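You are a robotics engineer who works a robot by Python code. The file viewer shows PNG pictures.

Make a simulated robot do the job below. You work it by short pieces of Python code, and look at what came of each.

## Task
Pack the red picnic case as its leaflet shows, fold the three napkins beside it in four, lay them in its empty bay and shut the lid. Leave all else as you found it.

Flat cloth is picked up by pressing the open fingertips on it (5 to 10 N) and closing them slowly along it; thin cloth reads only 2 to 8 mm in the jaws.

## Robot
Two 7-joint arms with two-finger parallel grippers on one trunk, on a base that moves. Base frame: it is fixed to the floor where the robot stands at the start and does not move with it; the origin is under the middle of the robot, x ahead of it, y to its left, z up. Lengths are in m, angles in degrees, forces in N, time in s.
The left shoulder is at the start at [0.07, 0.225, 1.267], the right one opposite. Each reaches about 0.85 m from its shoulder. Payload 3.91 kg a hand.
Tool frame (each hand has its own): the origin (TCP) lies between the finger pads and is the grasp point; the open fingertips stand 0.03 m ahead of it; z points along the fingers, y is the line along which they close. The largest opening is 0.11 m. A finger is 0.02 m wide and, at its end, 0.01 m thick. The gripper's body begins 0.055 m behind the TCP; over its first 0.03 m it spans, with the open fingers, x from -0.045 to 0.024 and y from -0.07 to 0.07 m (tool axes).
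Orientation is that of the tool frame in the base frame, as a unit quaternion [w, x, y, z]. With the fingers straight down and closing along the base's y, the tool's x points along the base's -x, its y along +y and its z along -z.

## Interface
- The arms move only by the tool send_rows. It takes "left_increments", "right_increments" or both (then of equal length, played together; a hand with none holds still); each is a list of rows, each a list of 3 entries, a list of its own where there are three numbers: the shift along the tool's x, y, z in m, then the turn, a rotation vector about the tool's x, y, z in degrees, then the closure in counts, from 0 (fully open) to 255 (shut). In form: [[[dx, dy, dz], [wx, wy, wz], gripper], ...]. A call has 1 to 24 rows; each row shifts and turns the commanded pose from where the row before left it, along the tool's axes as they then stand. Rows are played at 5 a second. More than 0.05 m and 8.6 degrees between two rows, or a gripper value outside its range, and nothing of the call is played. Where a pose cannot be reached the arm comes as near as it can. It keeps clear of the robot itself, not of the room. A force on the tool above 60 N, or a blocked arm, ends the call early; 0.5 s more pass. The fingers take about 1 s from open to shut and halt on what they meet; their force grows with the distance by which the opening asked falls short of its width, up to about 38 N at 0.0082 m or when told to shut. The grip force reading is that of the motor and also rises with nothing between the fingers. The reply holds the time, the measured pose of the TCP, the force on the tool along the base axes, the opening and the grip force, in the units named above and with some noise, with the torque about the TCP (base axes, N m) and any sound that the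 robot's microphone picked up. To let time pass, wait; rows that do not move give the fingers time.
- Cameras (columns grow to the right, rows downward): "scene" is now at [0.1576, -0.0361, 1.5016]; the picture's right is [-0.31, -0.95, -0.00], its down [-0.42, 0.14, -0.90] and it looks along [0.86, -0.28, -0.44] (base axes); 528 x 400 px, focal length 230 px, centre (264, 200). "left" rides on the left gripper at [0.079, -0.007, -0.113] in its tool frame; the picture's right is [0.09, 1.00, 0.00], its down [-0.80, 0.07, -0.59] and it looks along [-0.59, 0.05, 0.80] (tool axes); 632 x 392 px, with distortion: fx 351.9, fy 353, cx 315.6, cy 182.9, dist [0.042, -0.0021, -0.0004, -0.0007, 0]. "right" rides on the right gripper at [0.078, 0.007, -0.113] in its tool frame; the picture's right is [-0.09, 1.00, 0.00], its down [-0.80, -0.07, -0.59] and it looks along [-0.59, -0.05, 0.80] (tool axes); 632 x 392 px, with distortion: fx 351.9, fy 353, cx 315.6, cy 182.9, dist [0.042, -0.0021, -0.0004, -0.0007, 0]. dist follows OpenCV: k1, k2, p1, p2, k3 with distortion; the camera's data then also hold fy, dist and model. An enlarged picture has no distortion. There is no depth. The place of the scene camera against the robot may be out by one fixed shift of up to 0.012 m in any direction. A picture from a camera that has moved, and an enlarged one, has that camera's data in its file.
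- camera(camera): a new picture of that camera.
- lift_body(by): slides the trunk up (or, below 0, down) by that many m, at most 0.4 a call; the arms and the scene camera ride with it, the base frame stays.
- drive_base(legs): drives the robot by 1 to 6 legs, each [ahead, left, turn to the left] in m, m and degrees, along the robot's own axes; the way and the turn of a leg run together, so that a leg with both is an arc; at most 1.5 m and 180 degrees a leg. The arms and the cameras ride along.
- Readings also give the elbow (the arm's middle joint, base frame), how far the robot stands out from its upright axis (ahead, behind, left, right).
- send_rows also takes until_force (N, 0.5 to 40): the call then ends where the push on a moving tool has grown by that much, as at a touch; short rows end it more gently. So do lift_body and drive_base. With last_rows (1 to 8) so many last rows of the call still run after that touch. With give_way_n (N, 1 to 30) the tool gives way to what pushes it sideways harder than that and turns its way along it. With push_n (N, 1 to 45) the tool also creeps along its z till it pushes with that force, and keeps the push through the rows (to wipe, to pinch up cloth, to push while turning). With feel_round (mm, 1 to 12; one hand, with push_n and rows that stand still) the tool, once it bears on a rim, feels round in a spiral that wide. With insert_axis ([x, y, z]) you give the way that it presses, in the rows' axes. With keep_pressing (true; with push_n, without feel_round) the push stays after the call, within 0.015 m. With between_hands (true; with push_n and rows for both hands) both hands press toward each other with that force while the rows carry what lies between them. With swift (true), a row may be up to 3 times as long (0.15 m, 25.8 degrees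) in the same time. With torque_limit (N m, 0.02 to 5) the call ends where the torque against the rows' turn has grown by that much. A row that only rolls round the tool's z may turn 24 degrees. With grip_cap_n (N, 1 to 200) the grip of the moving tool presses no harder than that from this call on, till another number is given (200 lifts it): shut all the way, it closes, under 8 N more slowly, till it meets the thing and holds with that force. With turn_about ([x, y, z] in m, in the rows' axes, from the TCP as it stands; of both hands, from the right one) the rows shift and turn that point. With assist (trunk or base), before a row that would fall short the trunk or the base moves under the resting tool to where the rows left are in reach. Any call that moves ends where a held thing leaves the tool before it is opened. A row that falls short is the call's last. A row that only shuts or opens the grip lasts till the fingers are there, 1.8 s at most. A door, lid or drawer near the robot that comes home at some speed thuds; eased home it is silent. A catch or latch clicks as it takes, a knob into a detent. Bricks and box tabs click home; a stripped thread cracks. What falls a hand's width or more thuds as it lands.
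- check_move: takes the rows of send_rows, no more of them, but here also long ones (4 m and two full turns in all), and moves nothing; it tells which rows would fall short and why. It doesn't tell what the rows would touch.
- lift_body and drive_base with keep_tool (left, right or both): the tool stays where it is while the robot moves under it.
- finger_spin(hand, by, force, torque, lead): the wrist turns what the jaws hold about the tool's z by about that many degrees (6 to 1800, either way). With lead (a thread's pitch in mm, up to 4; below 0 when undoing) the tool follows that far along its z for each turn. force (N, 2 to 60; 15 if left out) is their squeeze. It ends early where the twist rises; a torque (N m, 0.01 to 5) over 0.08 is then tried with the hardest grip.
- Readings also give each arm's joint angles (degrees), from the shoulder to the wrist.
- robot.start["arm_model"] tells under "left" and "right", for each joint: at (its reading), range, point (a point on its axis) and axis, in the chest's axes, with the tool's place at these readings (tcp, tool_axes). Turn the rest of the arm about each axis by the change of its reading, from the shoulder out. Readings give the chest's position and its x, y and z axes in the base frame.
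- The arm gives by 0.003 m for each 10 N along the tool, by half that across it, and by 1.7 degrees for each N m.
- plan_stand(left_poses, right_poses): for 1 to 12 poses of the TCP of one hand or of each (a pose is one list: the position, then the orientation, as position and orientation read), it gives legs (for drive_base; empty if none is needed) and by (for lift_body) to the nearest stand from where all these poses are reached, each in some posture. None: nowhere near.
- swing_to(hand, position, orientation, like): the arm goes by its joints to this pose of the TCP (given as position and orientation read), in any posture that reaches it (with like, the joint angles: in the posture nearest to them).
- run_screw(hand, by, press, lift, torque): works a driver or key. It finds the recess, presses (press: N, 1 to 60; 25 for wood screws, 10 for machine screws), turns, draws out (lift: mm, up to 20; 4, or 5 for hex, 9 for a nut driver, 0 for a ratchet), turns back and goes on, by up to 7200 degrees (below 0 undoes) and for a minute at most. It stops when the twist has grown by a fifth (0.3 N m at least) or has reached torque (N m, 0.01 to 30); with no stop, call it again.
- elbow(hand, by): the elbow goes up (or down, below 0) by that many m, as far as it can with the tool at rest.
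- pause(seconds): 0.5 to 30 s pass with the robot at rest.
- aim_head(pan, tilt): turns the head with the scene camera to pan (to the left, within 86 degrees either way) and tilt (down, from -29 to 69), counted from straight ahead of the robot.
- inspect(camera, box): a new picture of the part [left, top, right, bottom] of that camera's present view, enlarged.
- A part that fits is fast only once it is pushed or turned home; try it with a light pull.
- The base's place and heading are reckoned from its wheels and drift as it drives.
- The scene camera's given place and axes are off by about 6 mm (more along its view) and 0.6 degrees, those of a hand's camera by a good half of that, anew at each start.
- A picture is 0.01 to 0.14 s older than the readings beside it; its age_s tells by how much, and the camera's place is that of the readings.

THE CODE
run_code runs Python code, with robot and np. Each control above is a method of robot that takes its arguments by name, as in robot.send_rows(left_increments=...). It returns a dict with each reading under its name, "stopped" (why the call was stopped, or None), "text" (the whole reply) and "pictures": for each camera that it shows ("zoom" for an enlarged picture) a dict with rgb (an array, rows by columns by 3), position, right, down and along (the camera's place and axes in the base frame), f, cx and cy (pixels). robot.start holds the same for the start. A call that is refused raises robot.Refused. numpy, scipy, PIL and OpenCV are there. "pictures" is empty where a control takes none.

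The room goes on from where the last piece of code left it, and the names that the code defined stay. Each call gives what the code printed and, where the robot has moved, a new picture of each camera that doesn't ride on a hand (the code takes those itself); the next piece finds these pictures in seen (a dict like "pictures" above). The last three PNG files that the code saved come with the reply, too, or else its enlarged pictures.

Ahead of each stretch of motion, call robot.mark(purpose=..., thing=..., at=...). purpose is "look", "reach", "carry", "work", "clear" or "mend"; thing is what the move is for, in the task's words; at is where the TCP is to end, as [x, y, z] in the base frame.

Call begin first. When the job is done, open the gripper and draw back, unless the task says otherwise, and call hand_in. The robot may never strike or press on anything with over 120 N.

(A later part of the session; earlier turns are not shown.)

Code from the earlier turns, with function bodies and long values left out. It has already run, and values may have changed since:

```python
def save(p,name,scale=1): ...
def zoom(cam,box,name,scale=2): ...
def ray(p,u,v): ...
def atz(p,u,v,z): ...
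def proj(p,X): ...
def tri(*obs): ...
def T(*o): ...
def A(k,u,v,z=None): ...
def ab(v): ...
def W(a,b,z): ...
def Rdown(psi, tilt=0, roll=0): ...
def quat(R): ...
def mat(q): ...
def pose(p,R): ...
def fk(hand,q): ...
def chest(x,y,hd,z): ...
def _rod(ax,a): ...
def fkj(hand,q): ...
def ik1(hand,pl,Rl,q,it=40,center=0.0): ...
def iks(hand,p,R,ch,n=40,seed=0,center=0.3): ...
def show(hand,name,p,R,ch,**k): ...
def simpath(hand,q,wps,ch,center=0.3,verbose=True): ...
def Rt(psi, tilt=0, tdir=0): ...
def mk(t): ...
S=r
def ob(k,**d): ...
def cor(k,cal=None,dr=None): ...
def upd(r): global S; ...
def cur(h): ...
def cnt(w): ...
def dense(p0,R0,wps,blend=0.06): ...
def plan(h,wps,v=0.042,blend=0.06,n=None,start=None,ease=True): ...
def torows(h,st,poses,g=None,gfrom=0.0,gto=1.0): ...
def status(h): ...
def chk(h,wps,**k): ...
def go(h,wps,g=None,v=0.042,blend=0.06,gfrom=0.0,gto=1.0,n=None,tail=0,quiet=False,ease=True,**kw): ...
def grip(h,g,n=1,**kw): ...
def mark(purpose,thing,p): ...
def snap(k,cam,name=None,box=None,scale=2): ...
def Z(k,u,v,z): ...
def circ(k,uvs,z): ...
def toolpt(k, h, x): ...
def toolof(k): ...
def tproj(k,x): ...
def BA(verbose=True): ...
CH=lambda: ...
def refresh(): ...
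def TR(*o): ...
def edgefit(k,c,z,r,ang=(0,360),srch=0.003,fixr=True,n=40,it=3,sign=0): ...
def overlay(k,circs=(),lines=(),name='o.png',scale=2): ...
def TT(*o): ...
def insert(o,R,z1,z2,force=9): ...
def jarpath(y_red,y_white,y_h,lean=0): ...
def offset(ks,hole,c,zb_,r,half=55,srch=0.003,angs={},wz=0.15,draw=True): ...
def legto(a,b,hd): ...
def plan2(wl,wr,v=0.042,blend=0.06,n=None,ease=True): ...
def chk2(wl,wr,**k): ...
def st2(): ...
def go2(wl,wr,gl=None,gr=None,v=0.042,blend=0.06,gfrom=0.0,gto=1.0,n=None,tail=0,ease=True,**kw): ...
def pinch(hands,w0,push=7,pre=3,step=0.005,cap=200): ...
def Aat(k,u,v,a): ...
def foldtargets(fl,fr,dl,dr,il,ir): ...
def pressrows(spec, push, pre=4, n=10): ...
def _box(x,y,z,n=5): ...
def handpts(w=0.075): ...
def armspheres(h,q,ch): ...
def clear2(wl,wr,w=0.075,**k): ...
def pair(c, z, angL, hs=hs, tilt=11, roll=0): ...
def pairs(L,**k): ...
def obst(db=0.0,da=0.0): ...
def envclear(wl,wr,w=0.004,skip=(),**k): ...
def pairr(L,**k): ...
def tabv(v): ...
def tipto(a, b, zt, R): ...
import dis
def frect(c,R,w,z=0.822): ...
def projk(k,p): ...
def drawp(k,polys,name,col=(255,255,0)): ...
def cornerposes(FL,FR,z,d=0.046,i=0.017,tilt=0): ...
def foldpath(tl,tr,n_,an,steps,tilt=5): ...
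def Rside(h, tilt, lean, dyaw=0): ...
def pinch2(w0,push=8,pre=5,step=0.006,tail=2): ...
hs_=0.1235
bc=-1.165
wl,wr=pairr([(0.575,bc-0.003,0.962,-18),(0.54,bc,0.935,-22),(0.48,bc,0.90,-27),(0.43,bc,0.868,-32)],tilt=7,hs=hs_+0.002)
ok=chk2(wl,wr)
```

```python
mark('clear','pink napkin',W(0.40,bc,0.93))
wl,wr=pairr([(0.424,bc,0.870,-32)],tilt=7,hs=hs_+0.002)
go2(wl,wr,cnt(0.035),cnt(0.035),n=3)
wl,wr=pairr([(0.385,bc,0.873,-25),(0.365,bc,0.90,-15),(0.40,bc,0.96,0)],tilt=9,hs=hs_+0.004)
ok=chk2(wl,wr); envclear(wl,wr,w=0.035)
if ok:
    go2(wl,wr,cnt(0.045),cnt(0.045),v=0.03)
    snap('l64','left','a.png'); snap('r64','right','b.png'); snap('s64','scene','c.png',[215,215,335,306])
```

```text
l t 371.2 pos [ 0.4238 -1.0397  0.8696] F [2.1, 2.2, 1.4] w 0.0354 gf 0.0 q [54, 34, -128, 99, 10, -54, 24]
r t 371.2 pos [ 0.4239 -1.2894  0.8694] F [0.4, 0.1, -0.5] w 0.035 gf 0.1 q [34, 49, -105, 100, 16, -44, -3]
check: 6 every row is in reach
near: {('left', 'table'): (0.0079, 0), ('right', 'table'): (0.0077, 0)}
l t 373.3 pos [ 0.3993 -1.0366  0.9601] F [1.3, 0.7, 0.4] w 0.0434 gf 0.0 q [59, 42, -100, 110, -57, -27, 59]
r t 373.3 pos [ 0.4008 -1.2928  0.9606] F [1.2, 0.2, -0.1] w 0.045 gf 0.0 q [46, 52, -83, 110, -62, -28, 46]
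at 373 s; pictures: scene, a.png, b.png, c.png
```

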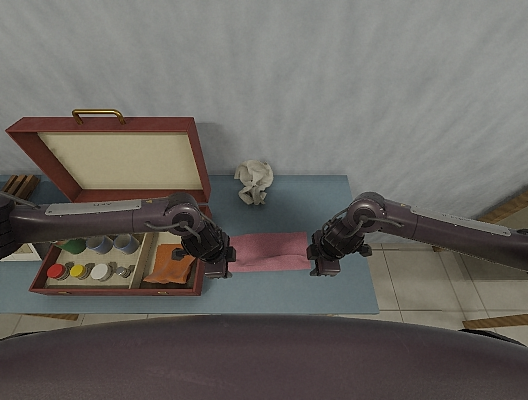

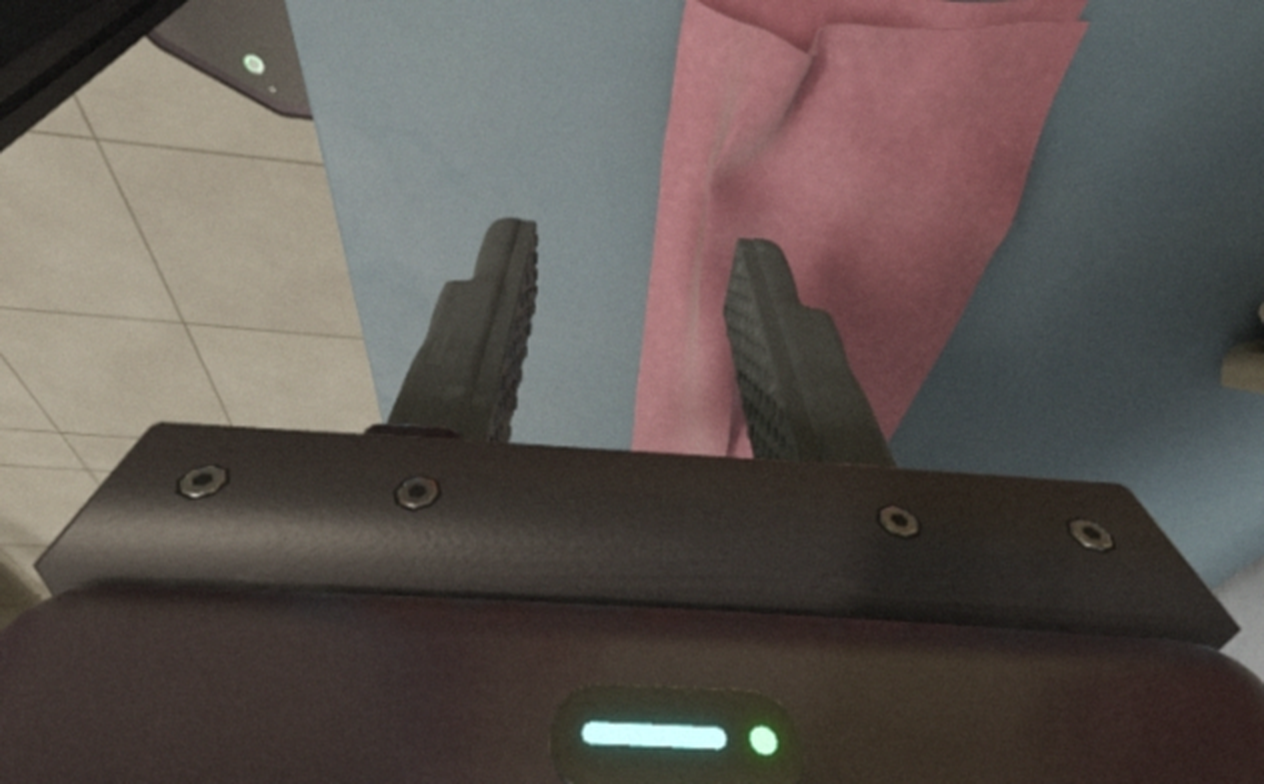

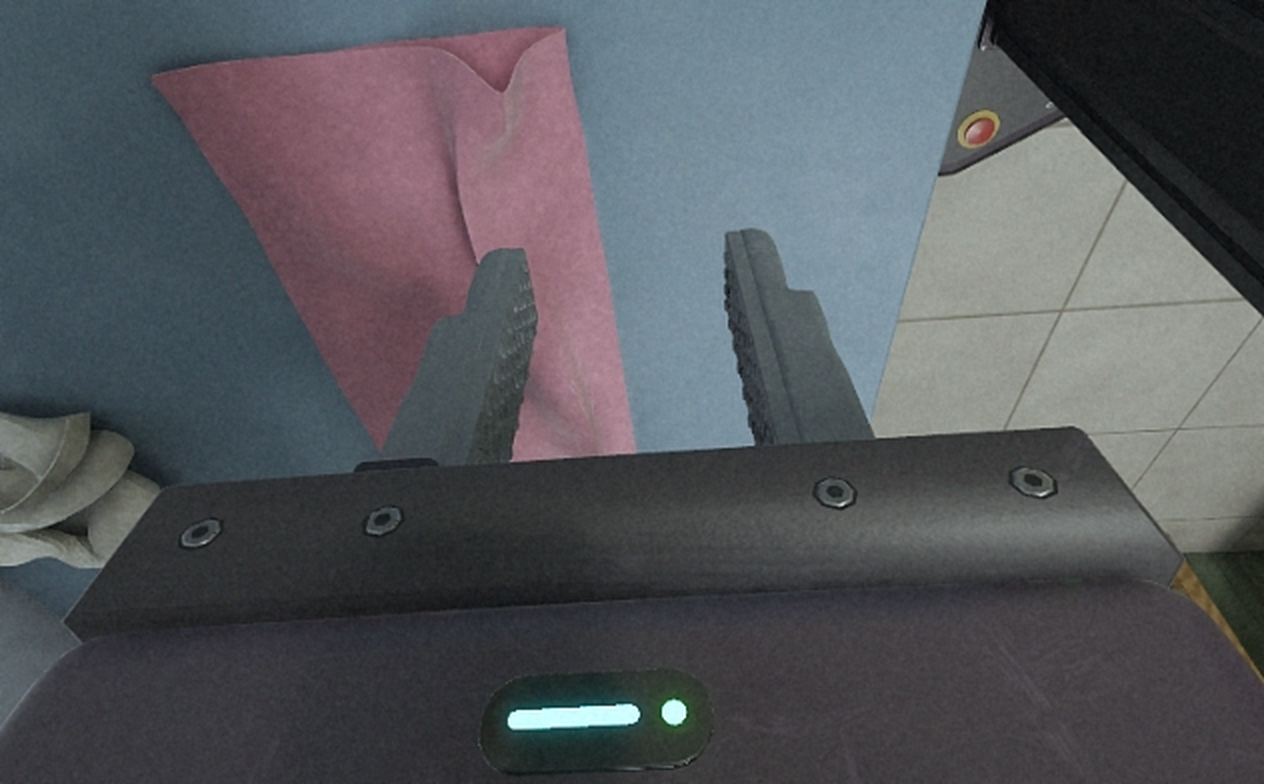

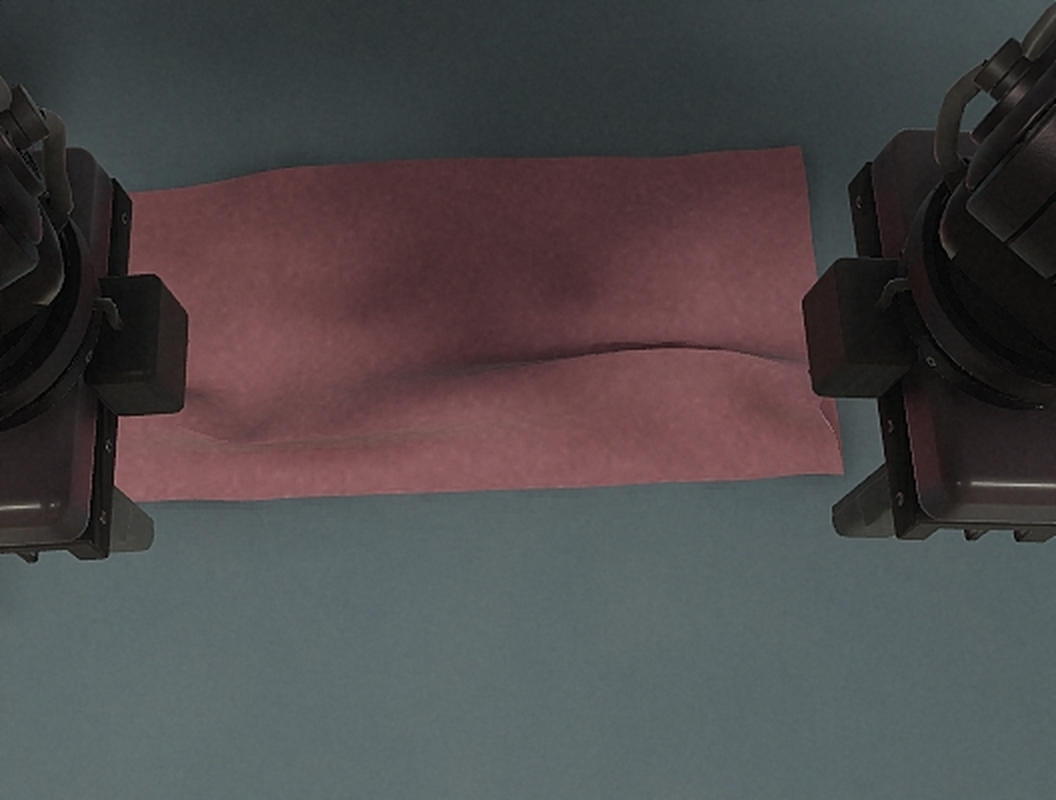

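```python
RF=Z('r64',152,77,0.823)[:2]; RN=Z('r64',566,28,0.823)[:2]; print(RF,RN,Z('s64',801,146,0.823),Z('s64',843,473,0.823))
LFu=Z('l64',1087,22,0.823)[:2]; print('LF upper',LFu,'lower',Z('l63',893,37,0.822),Z('l63',893,62,0.823),'LN',Z('l64',686,0,0.823))
print('far',[Z('s64',*uv,0.823)[:2] for uv in [(140,192),(290,168),(450,157),(660,157)]])
print('near',[Z('s64',*uv,0.823)[:2] for uv in [(140,501),(290,497),(450,491),(660,483)]])
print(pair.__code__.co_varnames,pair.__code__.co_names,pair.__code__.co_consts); dis.dis(pair); dis.dis(pairs)
```

```text
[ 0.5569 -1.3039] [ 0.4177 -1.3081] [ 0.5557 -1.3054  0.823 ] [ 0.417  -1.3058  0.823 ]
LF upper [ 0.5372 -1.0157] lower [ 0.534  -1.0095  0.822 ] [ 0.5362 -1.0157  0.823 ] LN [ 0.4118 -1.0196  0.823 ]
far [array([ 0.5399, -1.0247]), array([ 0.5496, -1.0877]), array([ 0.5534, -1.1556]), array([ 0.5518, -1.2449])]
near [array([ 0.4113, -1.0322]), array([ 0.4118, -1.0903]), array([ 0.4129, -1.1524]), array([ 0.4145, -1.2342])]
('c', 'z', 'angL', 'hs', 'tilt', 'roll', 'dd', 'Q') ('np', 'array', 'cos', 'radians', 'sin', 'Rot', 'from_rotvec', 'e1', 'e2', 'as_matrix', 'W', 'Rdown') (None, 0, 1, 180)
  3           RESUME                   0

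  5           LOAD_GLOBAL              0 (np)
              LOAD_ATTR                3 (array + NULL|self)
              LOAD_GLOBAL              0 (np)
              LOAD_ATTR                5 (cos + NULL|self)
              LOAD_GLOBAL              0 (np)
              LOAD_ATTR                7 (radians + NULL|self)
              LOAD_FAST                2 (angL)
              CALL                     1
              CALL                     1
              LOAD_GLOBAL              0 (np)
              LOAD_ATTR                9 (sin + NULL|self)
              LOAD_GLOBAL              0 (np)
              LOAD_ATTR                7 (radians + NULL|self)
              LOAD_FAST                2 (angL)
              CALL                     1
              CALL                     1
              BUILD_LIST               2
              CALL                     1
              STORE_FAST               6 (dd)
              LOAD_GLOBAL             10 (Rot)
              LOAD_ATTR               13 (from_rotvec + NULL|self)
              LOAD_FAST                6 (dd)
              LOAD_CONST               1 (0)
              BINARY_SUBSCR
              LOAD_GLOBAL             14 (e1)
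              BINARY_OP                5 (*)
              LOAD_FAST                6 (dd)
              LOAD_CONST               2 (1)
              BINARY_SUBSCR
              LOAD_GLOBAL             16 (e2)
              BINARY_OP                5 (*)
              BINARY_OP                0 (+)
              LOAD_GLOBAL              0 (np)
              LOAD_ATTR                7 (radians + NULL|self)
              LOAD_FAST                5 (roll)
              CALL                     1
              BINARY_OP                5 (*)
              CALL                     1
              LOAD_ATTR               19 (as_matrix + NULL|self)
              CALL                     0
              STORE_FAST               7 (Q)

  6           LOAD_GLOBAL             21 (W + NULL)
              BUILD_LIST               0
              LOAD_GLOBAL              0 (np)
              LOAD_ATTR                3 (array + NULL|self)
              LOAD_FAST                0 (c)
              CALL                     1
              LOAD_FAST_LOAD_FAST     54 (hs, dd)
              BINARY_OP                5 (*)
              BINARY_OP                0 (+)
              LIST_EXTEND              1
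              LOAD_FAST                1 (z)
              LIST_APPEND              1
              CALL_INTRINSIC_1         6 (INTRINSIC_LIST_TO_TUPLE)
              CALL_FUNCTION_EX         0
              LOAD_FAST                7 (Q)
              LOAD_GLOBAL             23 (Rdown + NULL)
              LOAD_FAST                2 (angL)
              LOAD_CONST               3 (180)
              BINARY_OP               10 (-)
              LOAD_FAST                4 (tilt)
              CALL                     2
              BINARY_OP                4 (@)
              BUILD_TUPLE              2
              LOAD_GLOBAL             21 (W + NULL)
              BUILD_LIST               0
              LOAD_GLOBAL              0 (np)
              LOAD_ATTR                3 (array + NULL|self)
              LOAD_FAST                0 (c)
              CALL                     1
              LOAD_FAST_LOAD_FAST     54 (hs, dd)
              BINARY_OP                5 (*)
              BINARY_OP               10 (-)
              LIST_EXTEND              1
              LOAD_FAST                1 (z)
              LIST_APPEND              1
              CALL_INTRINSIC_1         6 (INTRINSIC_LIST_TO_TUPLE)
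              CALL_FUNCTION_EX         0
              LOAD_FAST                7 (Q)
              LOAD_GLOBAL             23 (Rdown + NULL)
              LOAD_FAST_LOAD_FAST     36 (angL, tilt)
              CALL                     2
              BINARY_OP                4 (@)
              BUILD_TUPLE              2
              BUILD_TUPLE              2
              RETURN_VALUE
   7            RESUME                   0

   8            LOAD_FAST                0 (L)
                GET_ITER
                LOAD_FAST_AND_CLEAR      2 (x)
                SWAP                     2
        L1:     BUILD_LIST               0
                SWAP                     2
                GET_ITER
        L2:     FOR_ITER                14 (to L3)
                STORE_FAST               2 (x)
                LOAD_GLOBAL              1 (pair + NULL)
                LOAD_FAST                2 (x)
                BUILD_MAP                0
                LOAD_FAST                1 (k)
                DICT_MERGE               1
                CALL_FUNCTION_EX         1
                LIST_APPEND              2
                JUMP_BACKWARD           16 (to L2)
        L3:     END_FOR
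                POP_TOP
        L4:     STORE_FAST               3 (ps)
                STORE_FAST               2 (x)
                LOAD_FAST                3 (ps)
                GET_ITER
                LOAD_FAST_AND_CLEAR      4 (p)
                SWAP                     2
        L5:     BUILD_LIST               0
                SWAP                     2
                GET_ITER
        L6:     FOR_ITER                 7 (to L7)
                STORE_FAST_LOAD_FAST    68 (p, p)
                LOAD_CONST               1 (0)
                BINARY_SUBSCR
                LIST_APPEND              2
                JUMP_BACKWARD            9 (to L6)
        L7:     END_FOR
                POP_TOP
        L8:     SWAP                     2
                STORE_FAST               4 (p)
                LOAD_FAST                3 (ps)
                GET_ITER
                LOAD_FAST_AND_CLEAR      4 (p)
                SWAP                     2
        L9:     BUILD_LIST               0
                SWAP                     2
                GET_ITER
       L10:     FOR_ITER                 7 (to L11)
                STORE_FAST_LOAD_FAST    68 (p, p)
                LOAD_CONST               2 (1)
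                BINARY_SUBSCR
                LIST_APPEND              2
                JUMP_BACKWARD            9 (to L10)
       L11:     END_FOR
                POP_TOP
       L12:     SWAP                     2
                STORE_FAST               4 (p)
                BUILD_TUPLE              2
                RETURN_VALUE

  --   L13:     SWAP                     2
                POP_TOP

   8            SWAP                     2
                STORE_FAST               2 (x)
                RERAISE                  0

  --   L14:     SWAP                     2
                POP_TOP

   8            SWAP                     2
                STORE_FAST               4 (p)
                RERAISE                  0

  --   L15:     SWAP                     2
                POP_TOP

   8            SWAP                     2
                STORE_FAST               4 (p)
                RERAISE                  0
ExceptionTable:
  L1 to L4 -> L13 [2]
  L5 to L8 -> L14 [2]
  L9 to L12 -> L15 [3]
at 373 s; pictures: none, as the robot has not moved
```

```python
c2=(0.483,-1.160)
p1=pair((0.445,-1.162),0.975,48,hs=0.085,tilt=10); p2=pair(c2,0.985,0.5,hs=0.047,tilt=11)
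wl=[p1[0],p2[0]]; wr=[p1[1],p2[1]]
ok=chk2(wl,wr); cl=clear2(wl,wr,w=0.076); envclear(wl,wr,w=0.076)
mark('reach','pink napkin',W(*c2,0.853))
if ok and cl>0.012:
    go2(wl,wr,cnt(0.076),cnt(0.076))
    r=upd(robot.lift_body(by=-0.08)); print(r['stopped']); st2()
    snap('l65','left','a.png'); snap('r65','right','b.png')
```

```text
check: 15 every row is in reach
clearance hand-hand, arm-arm, hand-arm: [ 0.0282 -0.0005  0.0464] at [14 14 14] of 15 {'left': [77, -3, -113, 57, -70, 11, -27], 'right': [45, 21, -78, 98, -84, -52, 157]}
near: {}
at 373 s; pictures: scene
```

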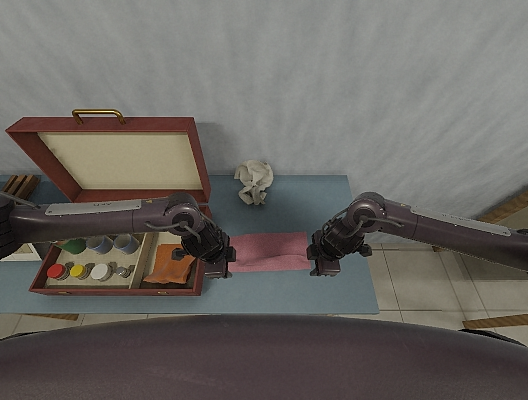

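```python
for aL,am,tl_ in [(0.5,48,14),(0.5,48,17),(180.5,132,11),(180.5,132,14)]:
    hs=0.0413+0.03*np.sin(np.radians(tl_))
    p1=pair((0.445,-1.162),0.975,am,hs=0.085,tilt=10); p2=pair(c2,0.985,aL,hs=hs,tilt=tl_); p3=pair(c2,0.932,aL,hs=hs,tilt=tl_)
    wl=[p1[0],p2[0],p3[0]]; wr=[p1[1],p2[1],p3[1]]
    print(aL,tl_,chk2(wl,wr)); clear2(wl,wr,w=0.076)
```

```text
check: 16 every row is in reach
0.5 14 True
clearance hand-hand, arm-arm, hand-arm: [0.0383 0.0229 0.0584] at [15 13 13] of 16 {'left': [70, -11, -119, 38, -67, 17, -34], 'right': [37, 23, -78, 94, -64, -60, 138]}
check: 16 every row is in reach
0.5 17 True
clearance hand-hand, arm-arm, hand-arm: [0.0486 0.0434 0.073 ] at [15 13 13] of 16 {'left': [69, -16, -124, 29, -69, 26, -38], 'right': [35, 25, -79, 96, -58, -63, 133]}
check: 16 every row is in reach
180.5 11 True
clearance hand-hand, arm-arm, hand-arm: [0.0282 0.0117 0.0476] at [15 13 13] of 16 {'left': [46, 12, -87, 85, -70, -52, 153], 'right': [68, 2, -107, 51, -70, 1, -40]}
check: 16 every row is in reach
180.5 14 True
clearance hand-hand, arm-arm, hand-arm: [0.0383 0.0316 0.057 ] at [15 13 13] of 16 {'left': [44, 13, -87, 87, -68, -56, 151], 'right': [68, -1, -108, 45, -72, 6, -42]}
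at 373 s; pictures: scene
```

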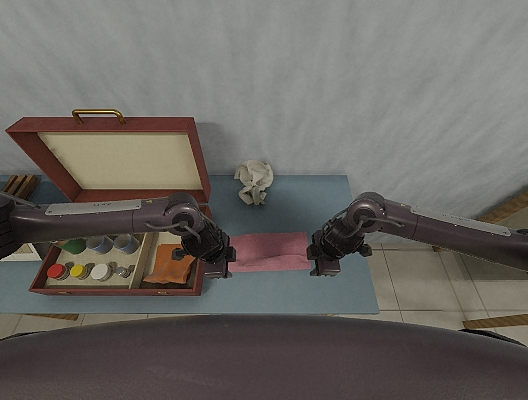

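```python
T2=13; hs2=0.0413+0.03*np.sin(np.radians(T2))
p1=pair((0.445,-1.162),0.985,132,hs=0.085,tilt=11); p2=pair(c2,1.005,180.5,hs=hs2,tilt=T2)
wl=[p1[0],p2[0]]; wr=[p1[1],p2[1]]
ok=chk2(wl,wr); cl=clear2(wl,wr,w=0.076); envclear(wl,wr,w=0.076)
mark('reach','pink napkin',W(*c2,0.853))
if ok and cl>0.012:
    go2(wl,wr,cnt(0.076),cnt(0.076))
    r=upd(robot.lift_body(by=-0.10)); print(r['stopped']); st2()
    snap('l65','left','a.png'); snap('r65','right','b.png')
```

```text
check: 15 every row is in reach
clearance hand-hand, arm-arm, hand-arm: [0.0349 0.0243 0.061 ] at [14 13 14] of 15 {'left': [57, 12, -90, 97, -84, -46, 170], 'right': [76, 6, -104, 62, -77, 5, -34]}
near: {}
l t 377.3 pos [ 0.437  -1.1606  1.0031] F [0.5, 1.5, 1.6] w 0.0754 gf 0.1 q [57, 12, -90, 96, -84, -46, 173]
r t 377.3 pos [ 0.53   -1.16    1.0039] F [0.7, 0.2, 1.3] w 0.076 gf 0.1 q [81, 5, -112, 66, -71, 12, -29]
None
l t 379.1 pos [ 0.4365 -1.1605  0.9037] F [1.7, 0.7, 1.4] w 0.0754 gf 0.1 q [57, 12, -90, 96, -84, -46, 173]
r t 379.1 pos [ 0.5304 -1.1597  0.9047] F [0.9, 0.7, 0.2] w 0.076 gf 0.1 q [81, 5, -112, 66, -71, 12, -29]
at 379 s; pictures: scene, a.png, b.png
```

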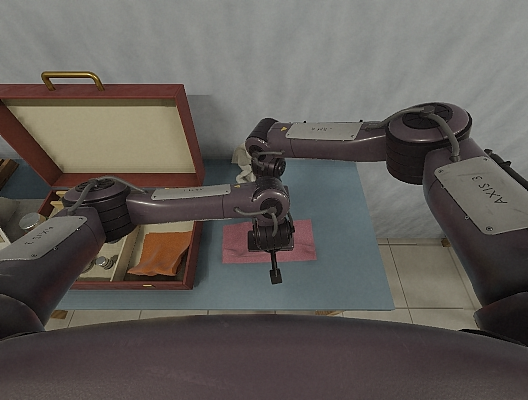

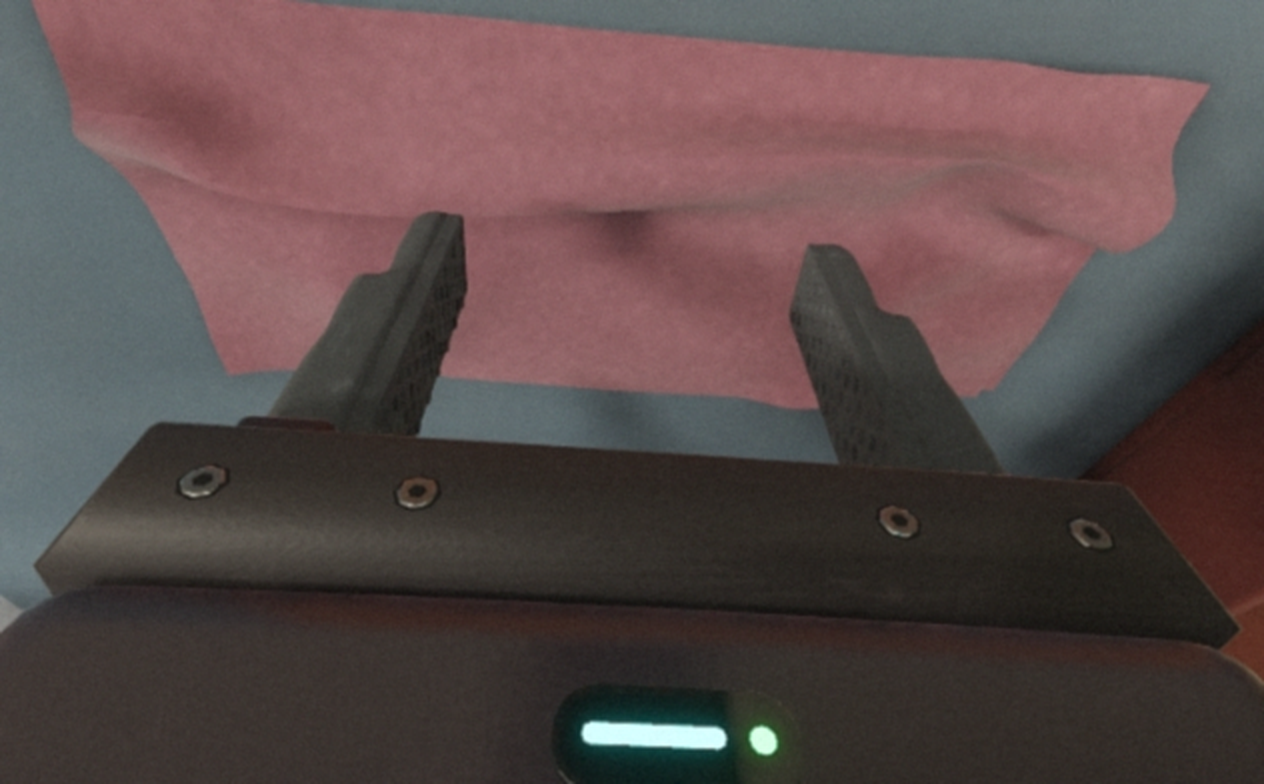

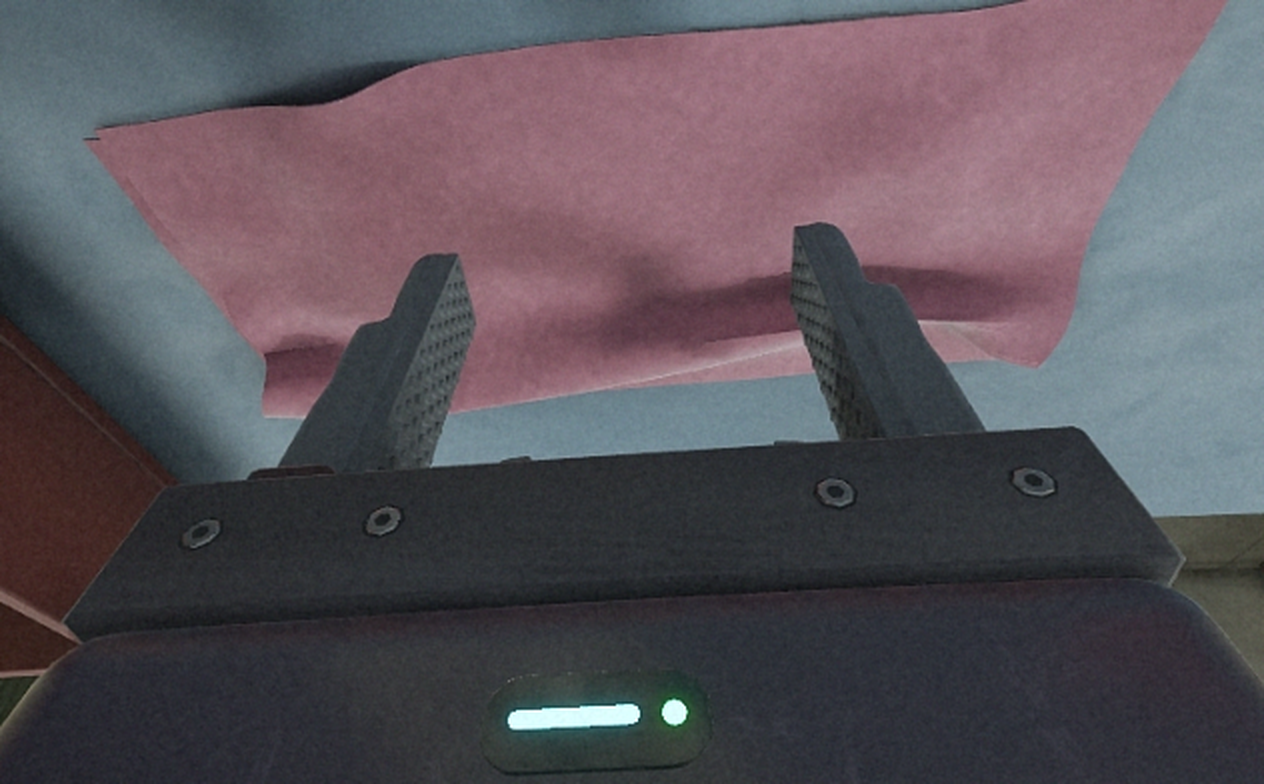

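```python
LN=Z('l65',1209,85,0.823); RFl=Z('l65',228,374,0.823); LFl=Z('l65',992,392,0.823); LFr=Z('r65',90,134,0.823); RNr=Z('r65',1038,367,0.823)
print(LN,RNr,LFl,LFr,RFl, 'mid near',(LN+RNr)/2,'mid far',(LFr+RFl)/2,Z('l65',640,33,0.823),Z('r65',640,38,0.823))
bm=float(((LN+RNr)/2+(LFr+RFl)/2)[1]/2); print(bm)
c2=(0.4825,bm); hs2=0.044+0.03*np.sin(np.radians(T2))
p3=pair(c2,0.858,180.3,hs=hs2,tilt=T2)
if abs(bm+1.16)<0.006 and chk2([p3[0]],[p3[1]]):
    mark('reach','pink napkin',W(*c2,0.853))
    go2([p3[0]],[p3[1]],cnt(0.076),cnt(0.076),n=4)
    mark('work','pink napkin',W(*c2,0.853))
    pinch2(0.076,push=8,pre=6)
    snap('l66','left','a.png'); snap('r66','right','b.png')
```

```text
[ 0.4126 -1.0212  0.823 ] [ 0.416  -1.3113  0.823 ] [ 0.534  -1.0146  0.823 ] [ 0.5413 -1.0175  0.823 ] [ 0.5581 -1.3053  0.823 ] mid near [ 0.4143 -1.1662  0.823 ] mid far [ 0.5497 -1.1614  0.823 ] [ 0.4131 -1.1631  0.823 ] [ 0.5557 -1.1668  0.823 ]
-1.1638119134338067
check: 2 every row is in reach
l t 381.1 pos [ 0.4325 -1.1646  0.8578] F [0.8, 2.1, 2.9] w 0.0755 gf 0.2 q [55, 11, -96, 91, -74, -48, 166]
r t 381.1 pos [ 0.5329 -1.1632  0.8582] F [0.9, 0.0, 0.9] w 0.076 gf 0.0 q [76, 2, -115, 58, -68, 12, -32]
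l t 391.2 pos [ 0.4341 -1.1657  0.853 ] F [1.3, 1.1, 8.2] w 0.0041 gf 5.5 q [55, 11, -96, 90, -72, -48, 164]
r t 391.2 pos [ 0.5316 -1.1631  0.8536] F [0.4, -1.8, 8.5] w 0.0117 gf 37.0 q [75, 1, -116, 57, -67, 12, -33]
at 391 s; pictures: scene, a.png, b.png
```

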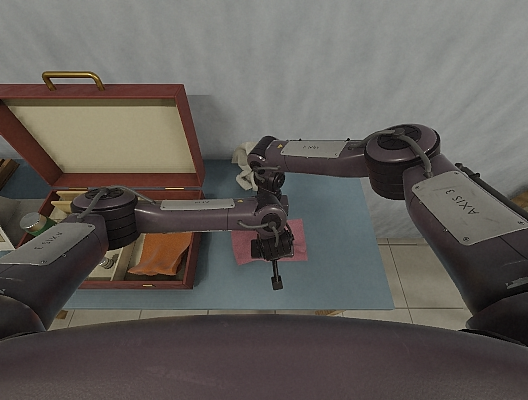

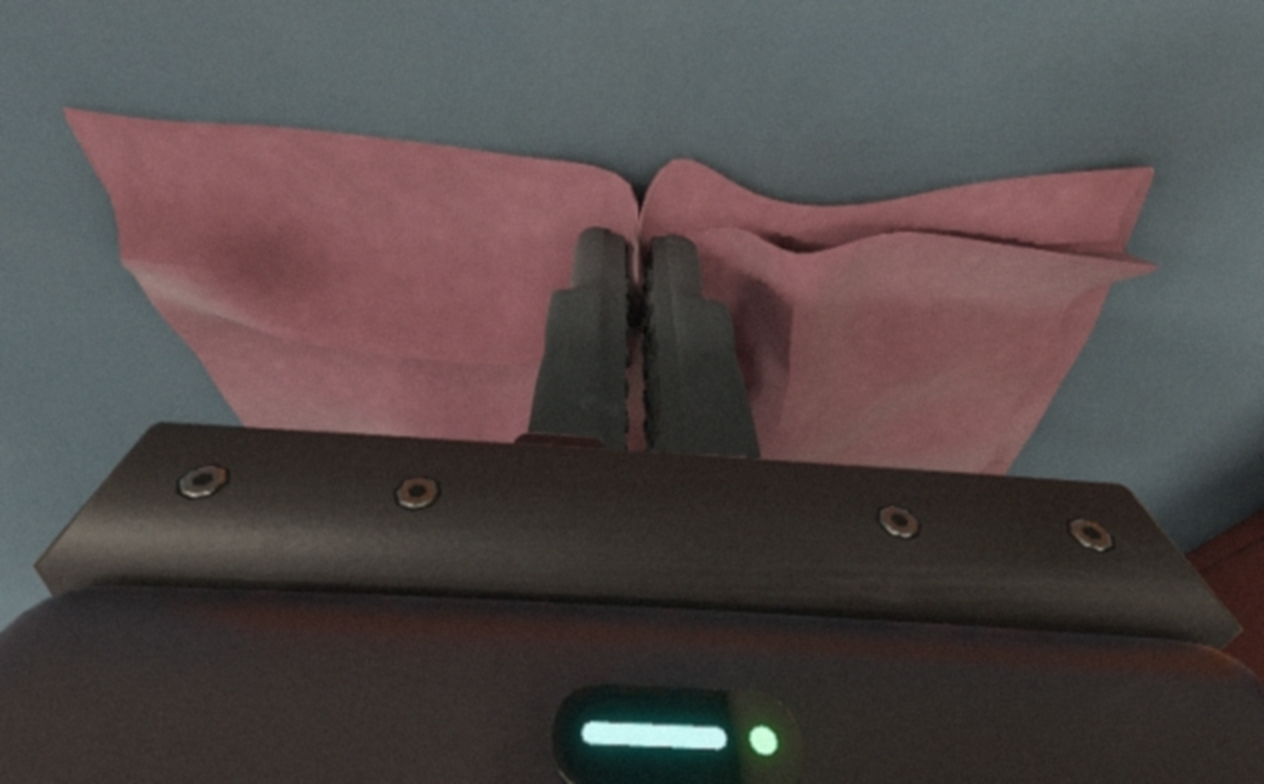

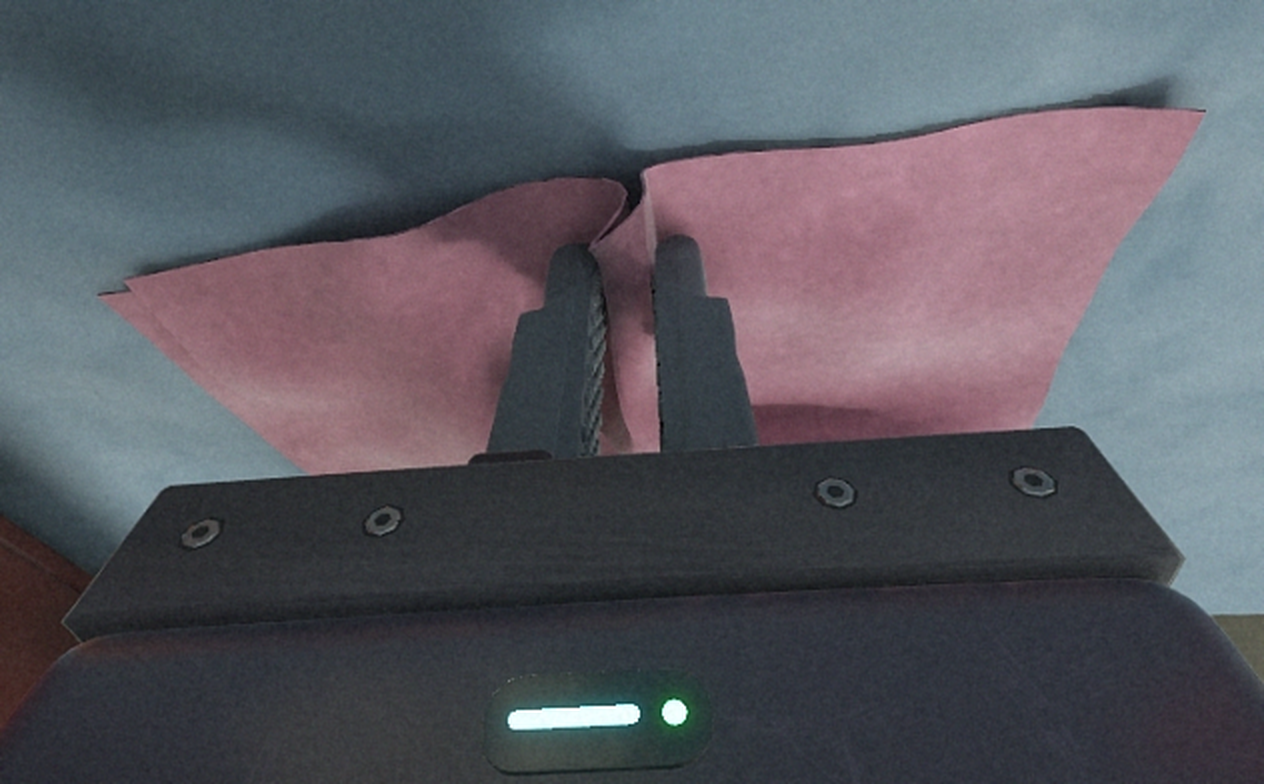

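```python
mark('work','pink napkin',W(*c2,0.92))
hsn=0.0495
p1=pair(c2,0.865,180.3,hs=hsn,tilt=T2); p2=pair(c2,0.92,180.3,hs=hsn+0.001,tilt=T2)
go2([p1[0],p2[0]],[p1[1],p2[1]],255,255,n=7)
snap('l67','left','a.png'); snap('r67','right','b.png')
```

```text
l t 394.9 pos [ 0.4328 -1.1629  0.9166] F [0.9, 2.0, -1.1] w 0.0024 gf 37.8 q [2, 6, -43, 106, -35, -96, 79]
r t 394.9 pos [ 0.5327 -1.1636  0.9168] F [-0.1, -0.3, 0.4] w 0.003 gf 18.2 q [82, 6, -111, 68, -73, 12, -29]
at 395 s; pictures: scene, a.png, b.png
```

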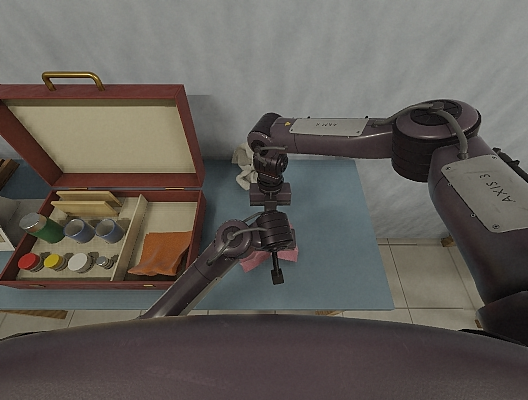

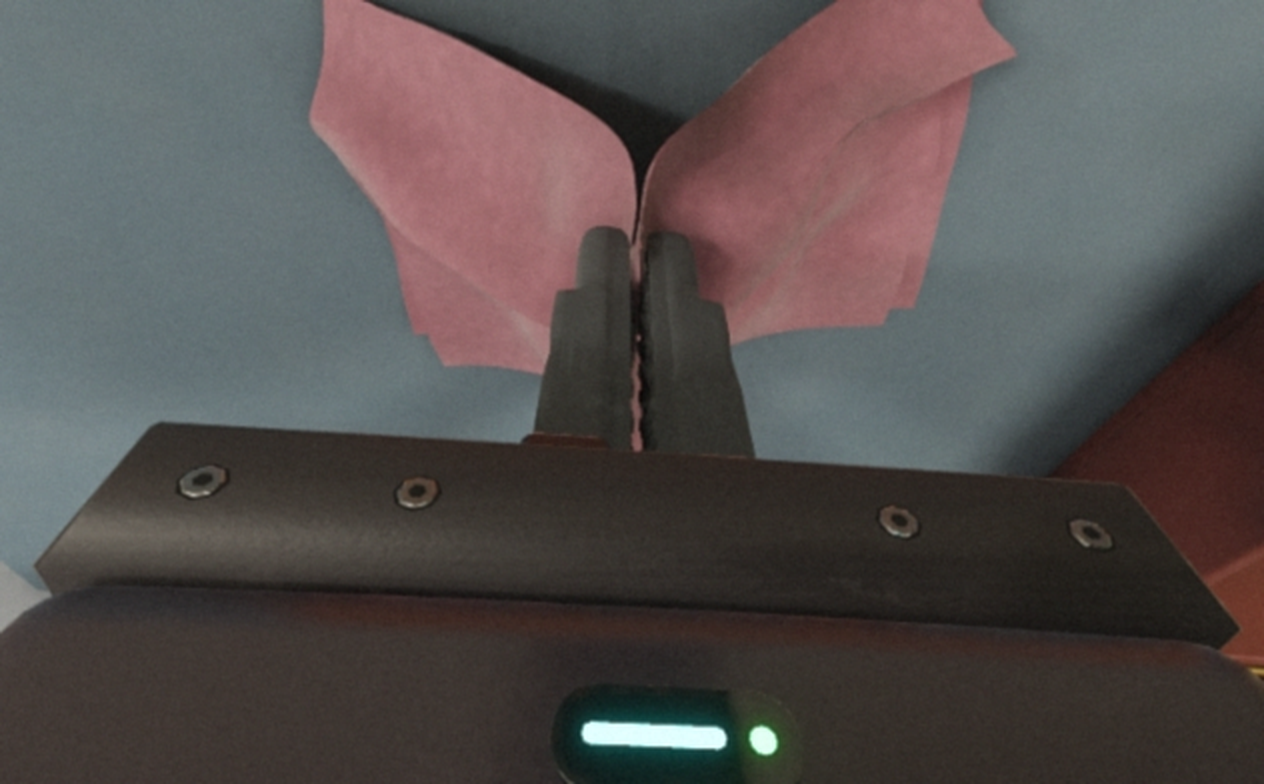

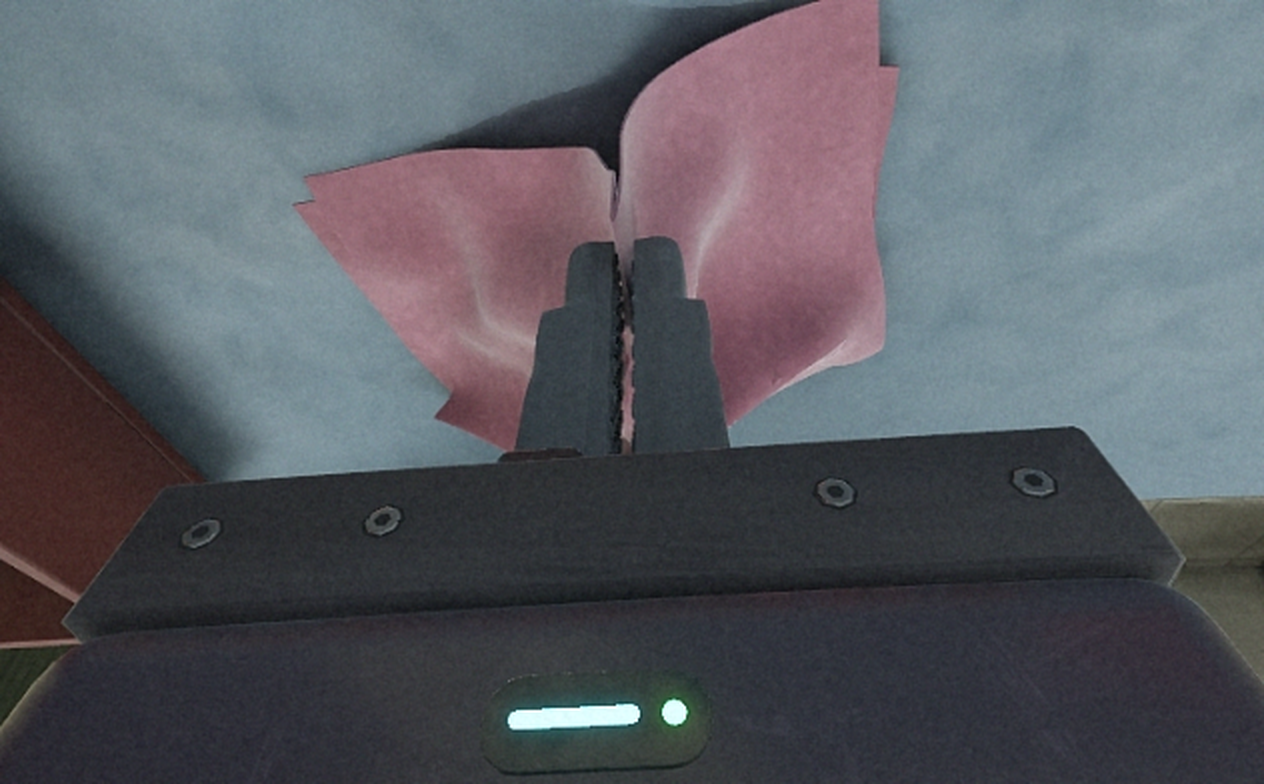

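```python
print(S['left_elbow'],ab(S['left_elbow']),ab(S['chest position']))
hsn=0.0505
ps=[pair((0.478,-1.16),0.985,175,hs=hsn,tilt=T2),pair((0.47,-1.15),1.02,135,hs=hsn,tilt=14),pair((0.46,-1.135),1.06,90,hs=hsn,tilt=14)]
wl=[p[0] for p in ps]; wr=[p[1] for p in ps]
ok=chk2(wl,wr); cl=clear2(wl,wr,w=0.004); envclear(wl,wr)
```

```text
[0.491, -0.766, 1.043] [ 0.1714 -0.8936  1.043 ] [ 0.0754 -1.1337  1.3417]
check: 15 left hand would fall short: row 5, 6, 7, 8, 9, 10, 11, 12, 13, 14, 15 (row 5: the arm would meet the robot's body; short by 0.004 m and 3.0 degrees; another posture of the arm reaches the last pose; with assist the robot looks for a place from which the rows are in reach)
clearance hand-hand, arm-arm, hand-arm: [0.0345 0.0497 0.0655] at [10 14 14] of 15 {'left': [-9, -22, -14, 125, -29, -115, -33], 'right': [90, 37, -95, 117, -72, 0, 79]}
near: {}
at 395 s; pictures: scene
```

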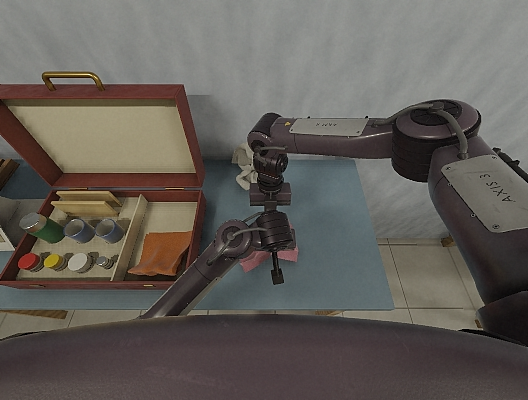

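```python
mark('work','pink napkin',W(*c2,1.017))
r=upd(robot.lift_body(by=0.10)); print(r['stopped']); st2()
snap('l68','left','a.png'); snap('r68','right','b.png')
for z in (1.017,):
    ps=[pair((0.475,-1.15),z,135,hs=hsn,tilt=13),pair((0.47,-1.135),z,90,hs=hsn,tilt=13)]
    wl=[p[0] for p in ps]; wr=[p[1] for p in ps]
    ok=chk2(wl,wr); cl=clear2(wl,wr,w=0.004)
    ok=chk2(wl[:1],wr[:1]); cl=clear2(wl[:1],wr[:1],w=0.004)
```

```text
None
l t 396.8 pos [ 0.4324 -1.1631  1.0161] F [1.4, 1.1, 2.0] w 0.0024 gf 38.5 q [2, 6, -43, 106, -35, -96, 79]
r t 396.8 pos [ 0.5335 -1.1639  1.0162] F [0.4, -0.6, -0.6] w 0.003 gf 18.5 q [82, 6, -111, 68, -72, 12, -29]
check: 15 every row is in reach
clearance hand-hand, arm-arm, hand-arm: [0.0322 0.059  0.068 ] at [10 14  2] of 15 {'left': [-6, -23, 3, 104, -51, -102, -44], 'right': [68, 33, -96, 101, -63, -15, 62]}
check: 8 every row is in reach
clearance hand-hand, arm-arm, hand-arm: [0.0324 0.0609 0.068 ] at [3 0 2] of 8 {'left': [-9, -5, -16, 110, -57, -92, 28], 'right': [76, 23, -102, 84, -68, 2, 14]}
at 398 s; pictures: scene, a.png, b.png
```

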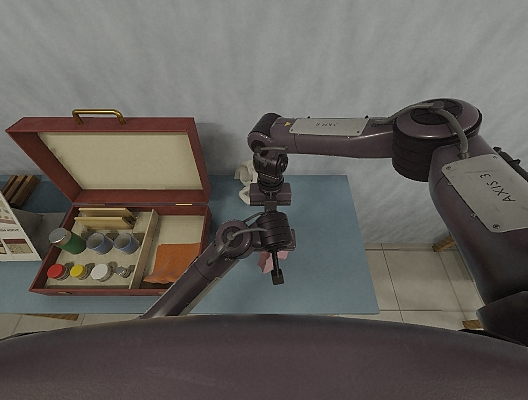

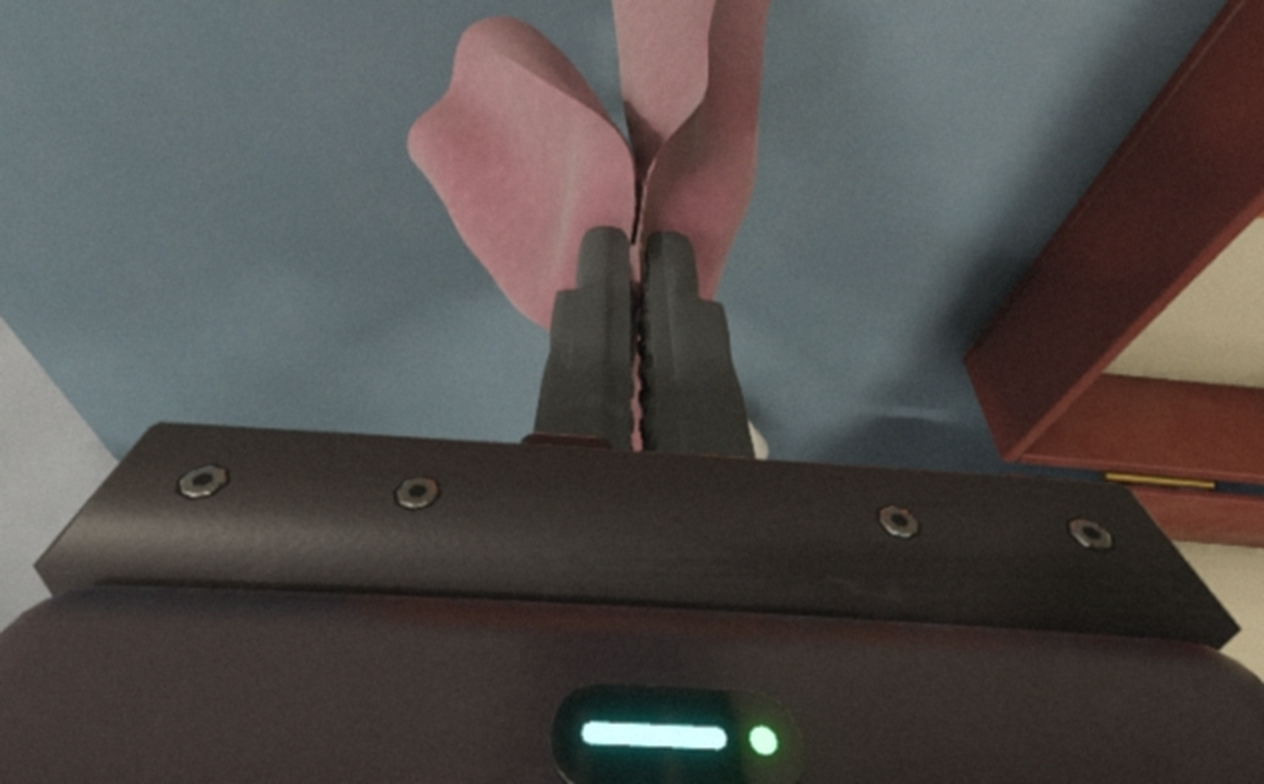

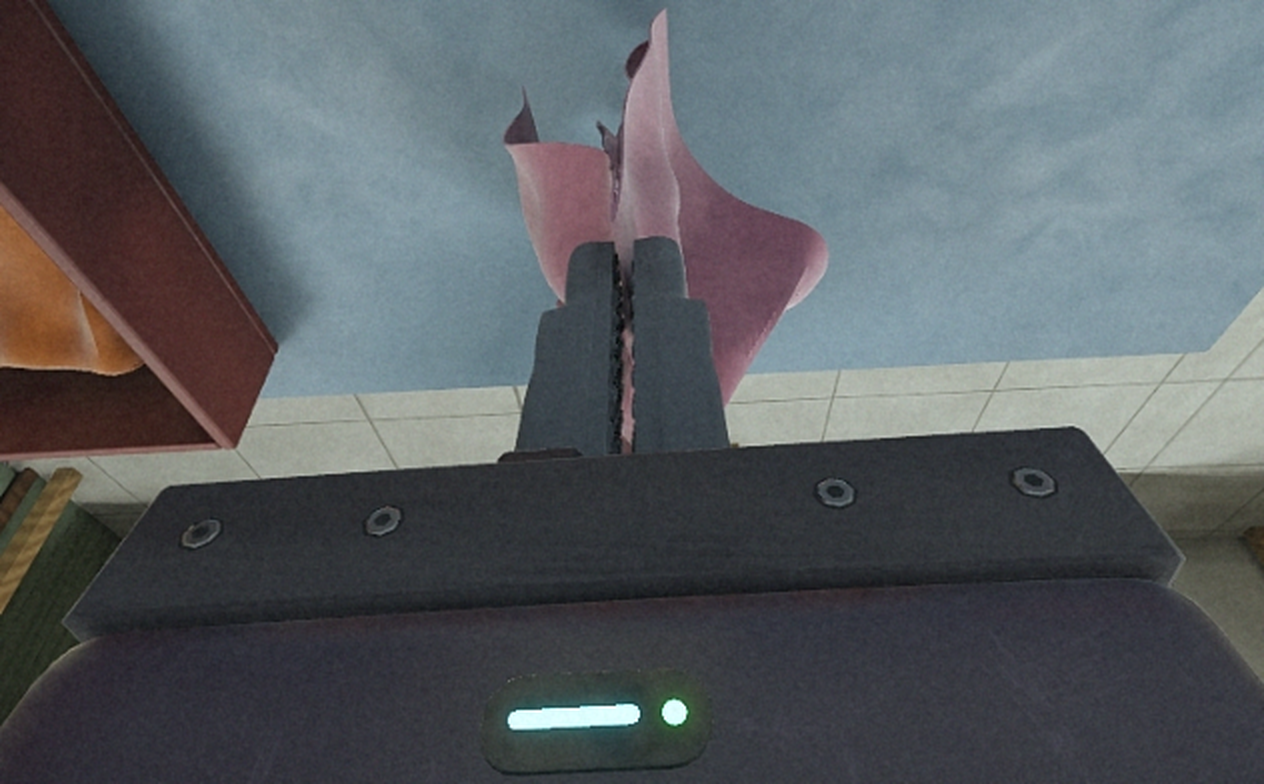

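```python
mark('carry','pink napkin',W(0.46,-1.135,1.07))
r=upd(robot.elbow(hand='left',by=0.10)); print(r['stopped'],ab(r['left_elbow'])); st2()
ps=[pair((0.475,-1.15),1.03,135,hs=hsn,tilt=13),pair((0.47,-1.135),1.07,90,hs=hsn+0.001,tilt=14)]
wl=[p[0] for p in ps]; wr=[p[1] for p in ps]
ok=chk2(wl,wr); cl=clear2(wl,wr,w=0.004)
if ok and cl>0.01:
    go2(wl,wr,255,255)
    print(ab(S['left_elbow']))
    snap('l69','left','a.png'); snap('r69','right','b.png'); snap('s69','scene','c.png',[224,195,304,255])
```

```text
None [ 0.2394 -0.8744  1.159 ]
l t 400.4 pos [ 0.4322 -1.1633  1.0165] F [1.4, 1.4, 0.8] w 0.0024 gf 38.1 q [18, 11, -73, 102, 63, -98, 12]
r t 400.4 pos [ 0.5328 -1.1637  1.0168] F [0.7, -0.5, -0.1] w 0.003 gf 18.5 q [82, 6, -111, 68, -72, 12, -29]
    ['left hand out of reach, approached as far as the arm can: row 1']
check: 15 every row is in reach
clearance hand-hand, arm-arm, hand-arm: [0.0319 0.0534 0.0708] at [ 3 11 10] of 15 {'left': [-4, -6, -21, 113, 18, -108, -86], 'right': [75, 35, -94, 108, -67, -11, 67]}
l t 404.8 pos [ 0.4701 -1.0834  1.0699] F [-0.3, 0.3, 0.6] w 0.0024 gf 37.7 q [-5, -6, -21, 114, 19, -108, -87]
r t 404.8 pos [ 0.4699 -1.1867  1.0707] F [1.3, 0.5, 0.6] w 0.003 gf 18.6 q [74, 35, -93, 108, -69, -12, 68]
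[ 0.1374 -0.9489  1.144 ]
at 405 s; pictures: scene, a.png, b.png, c.png
```

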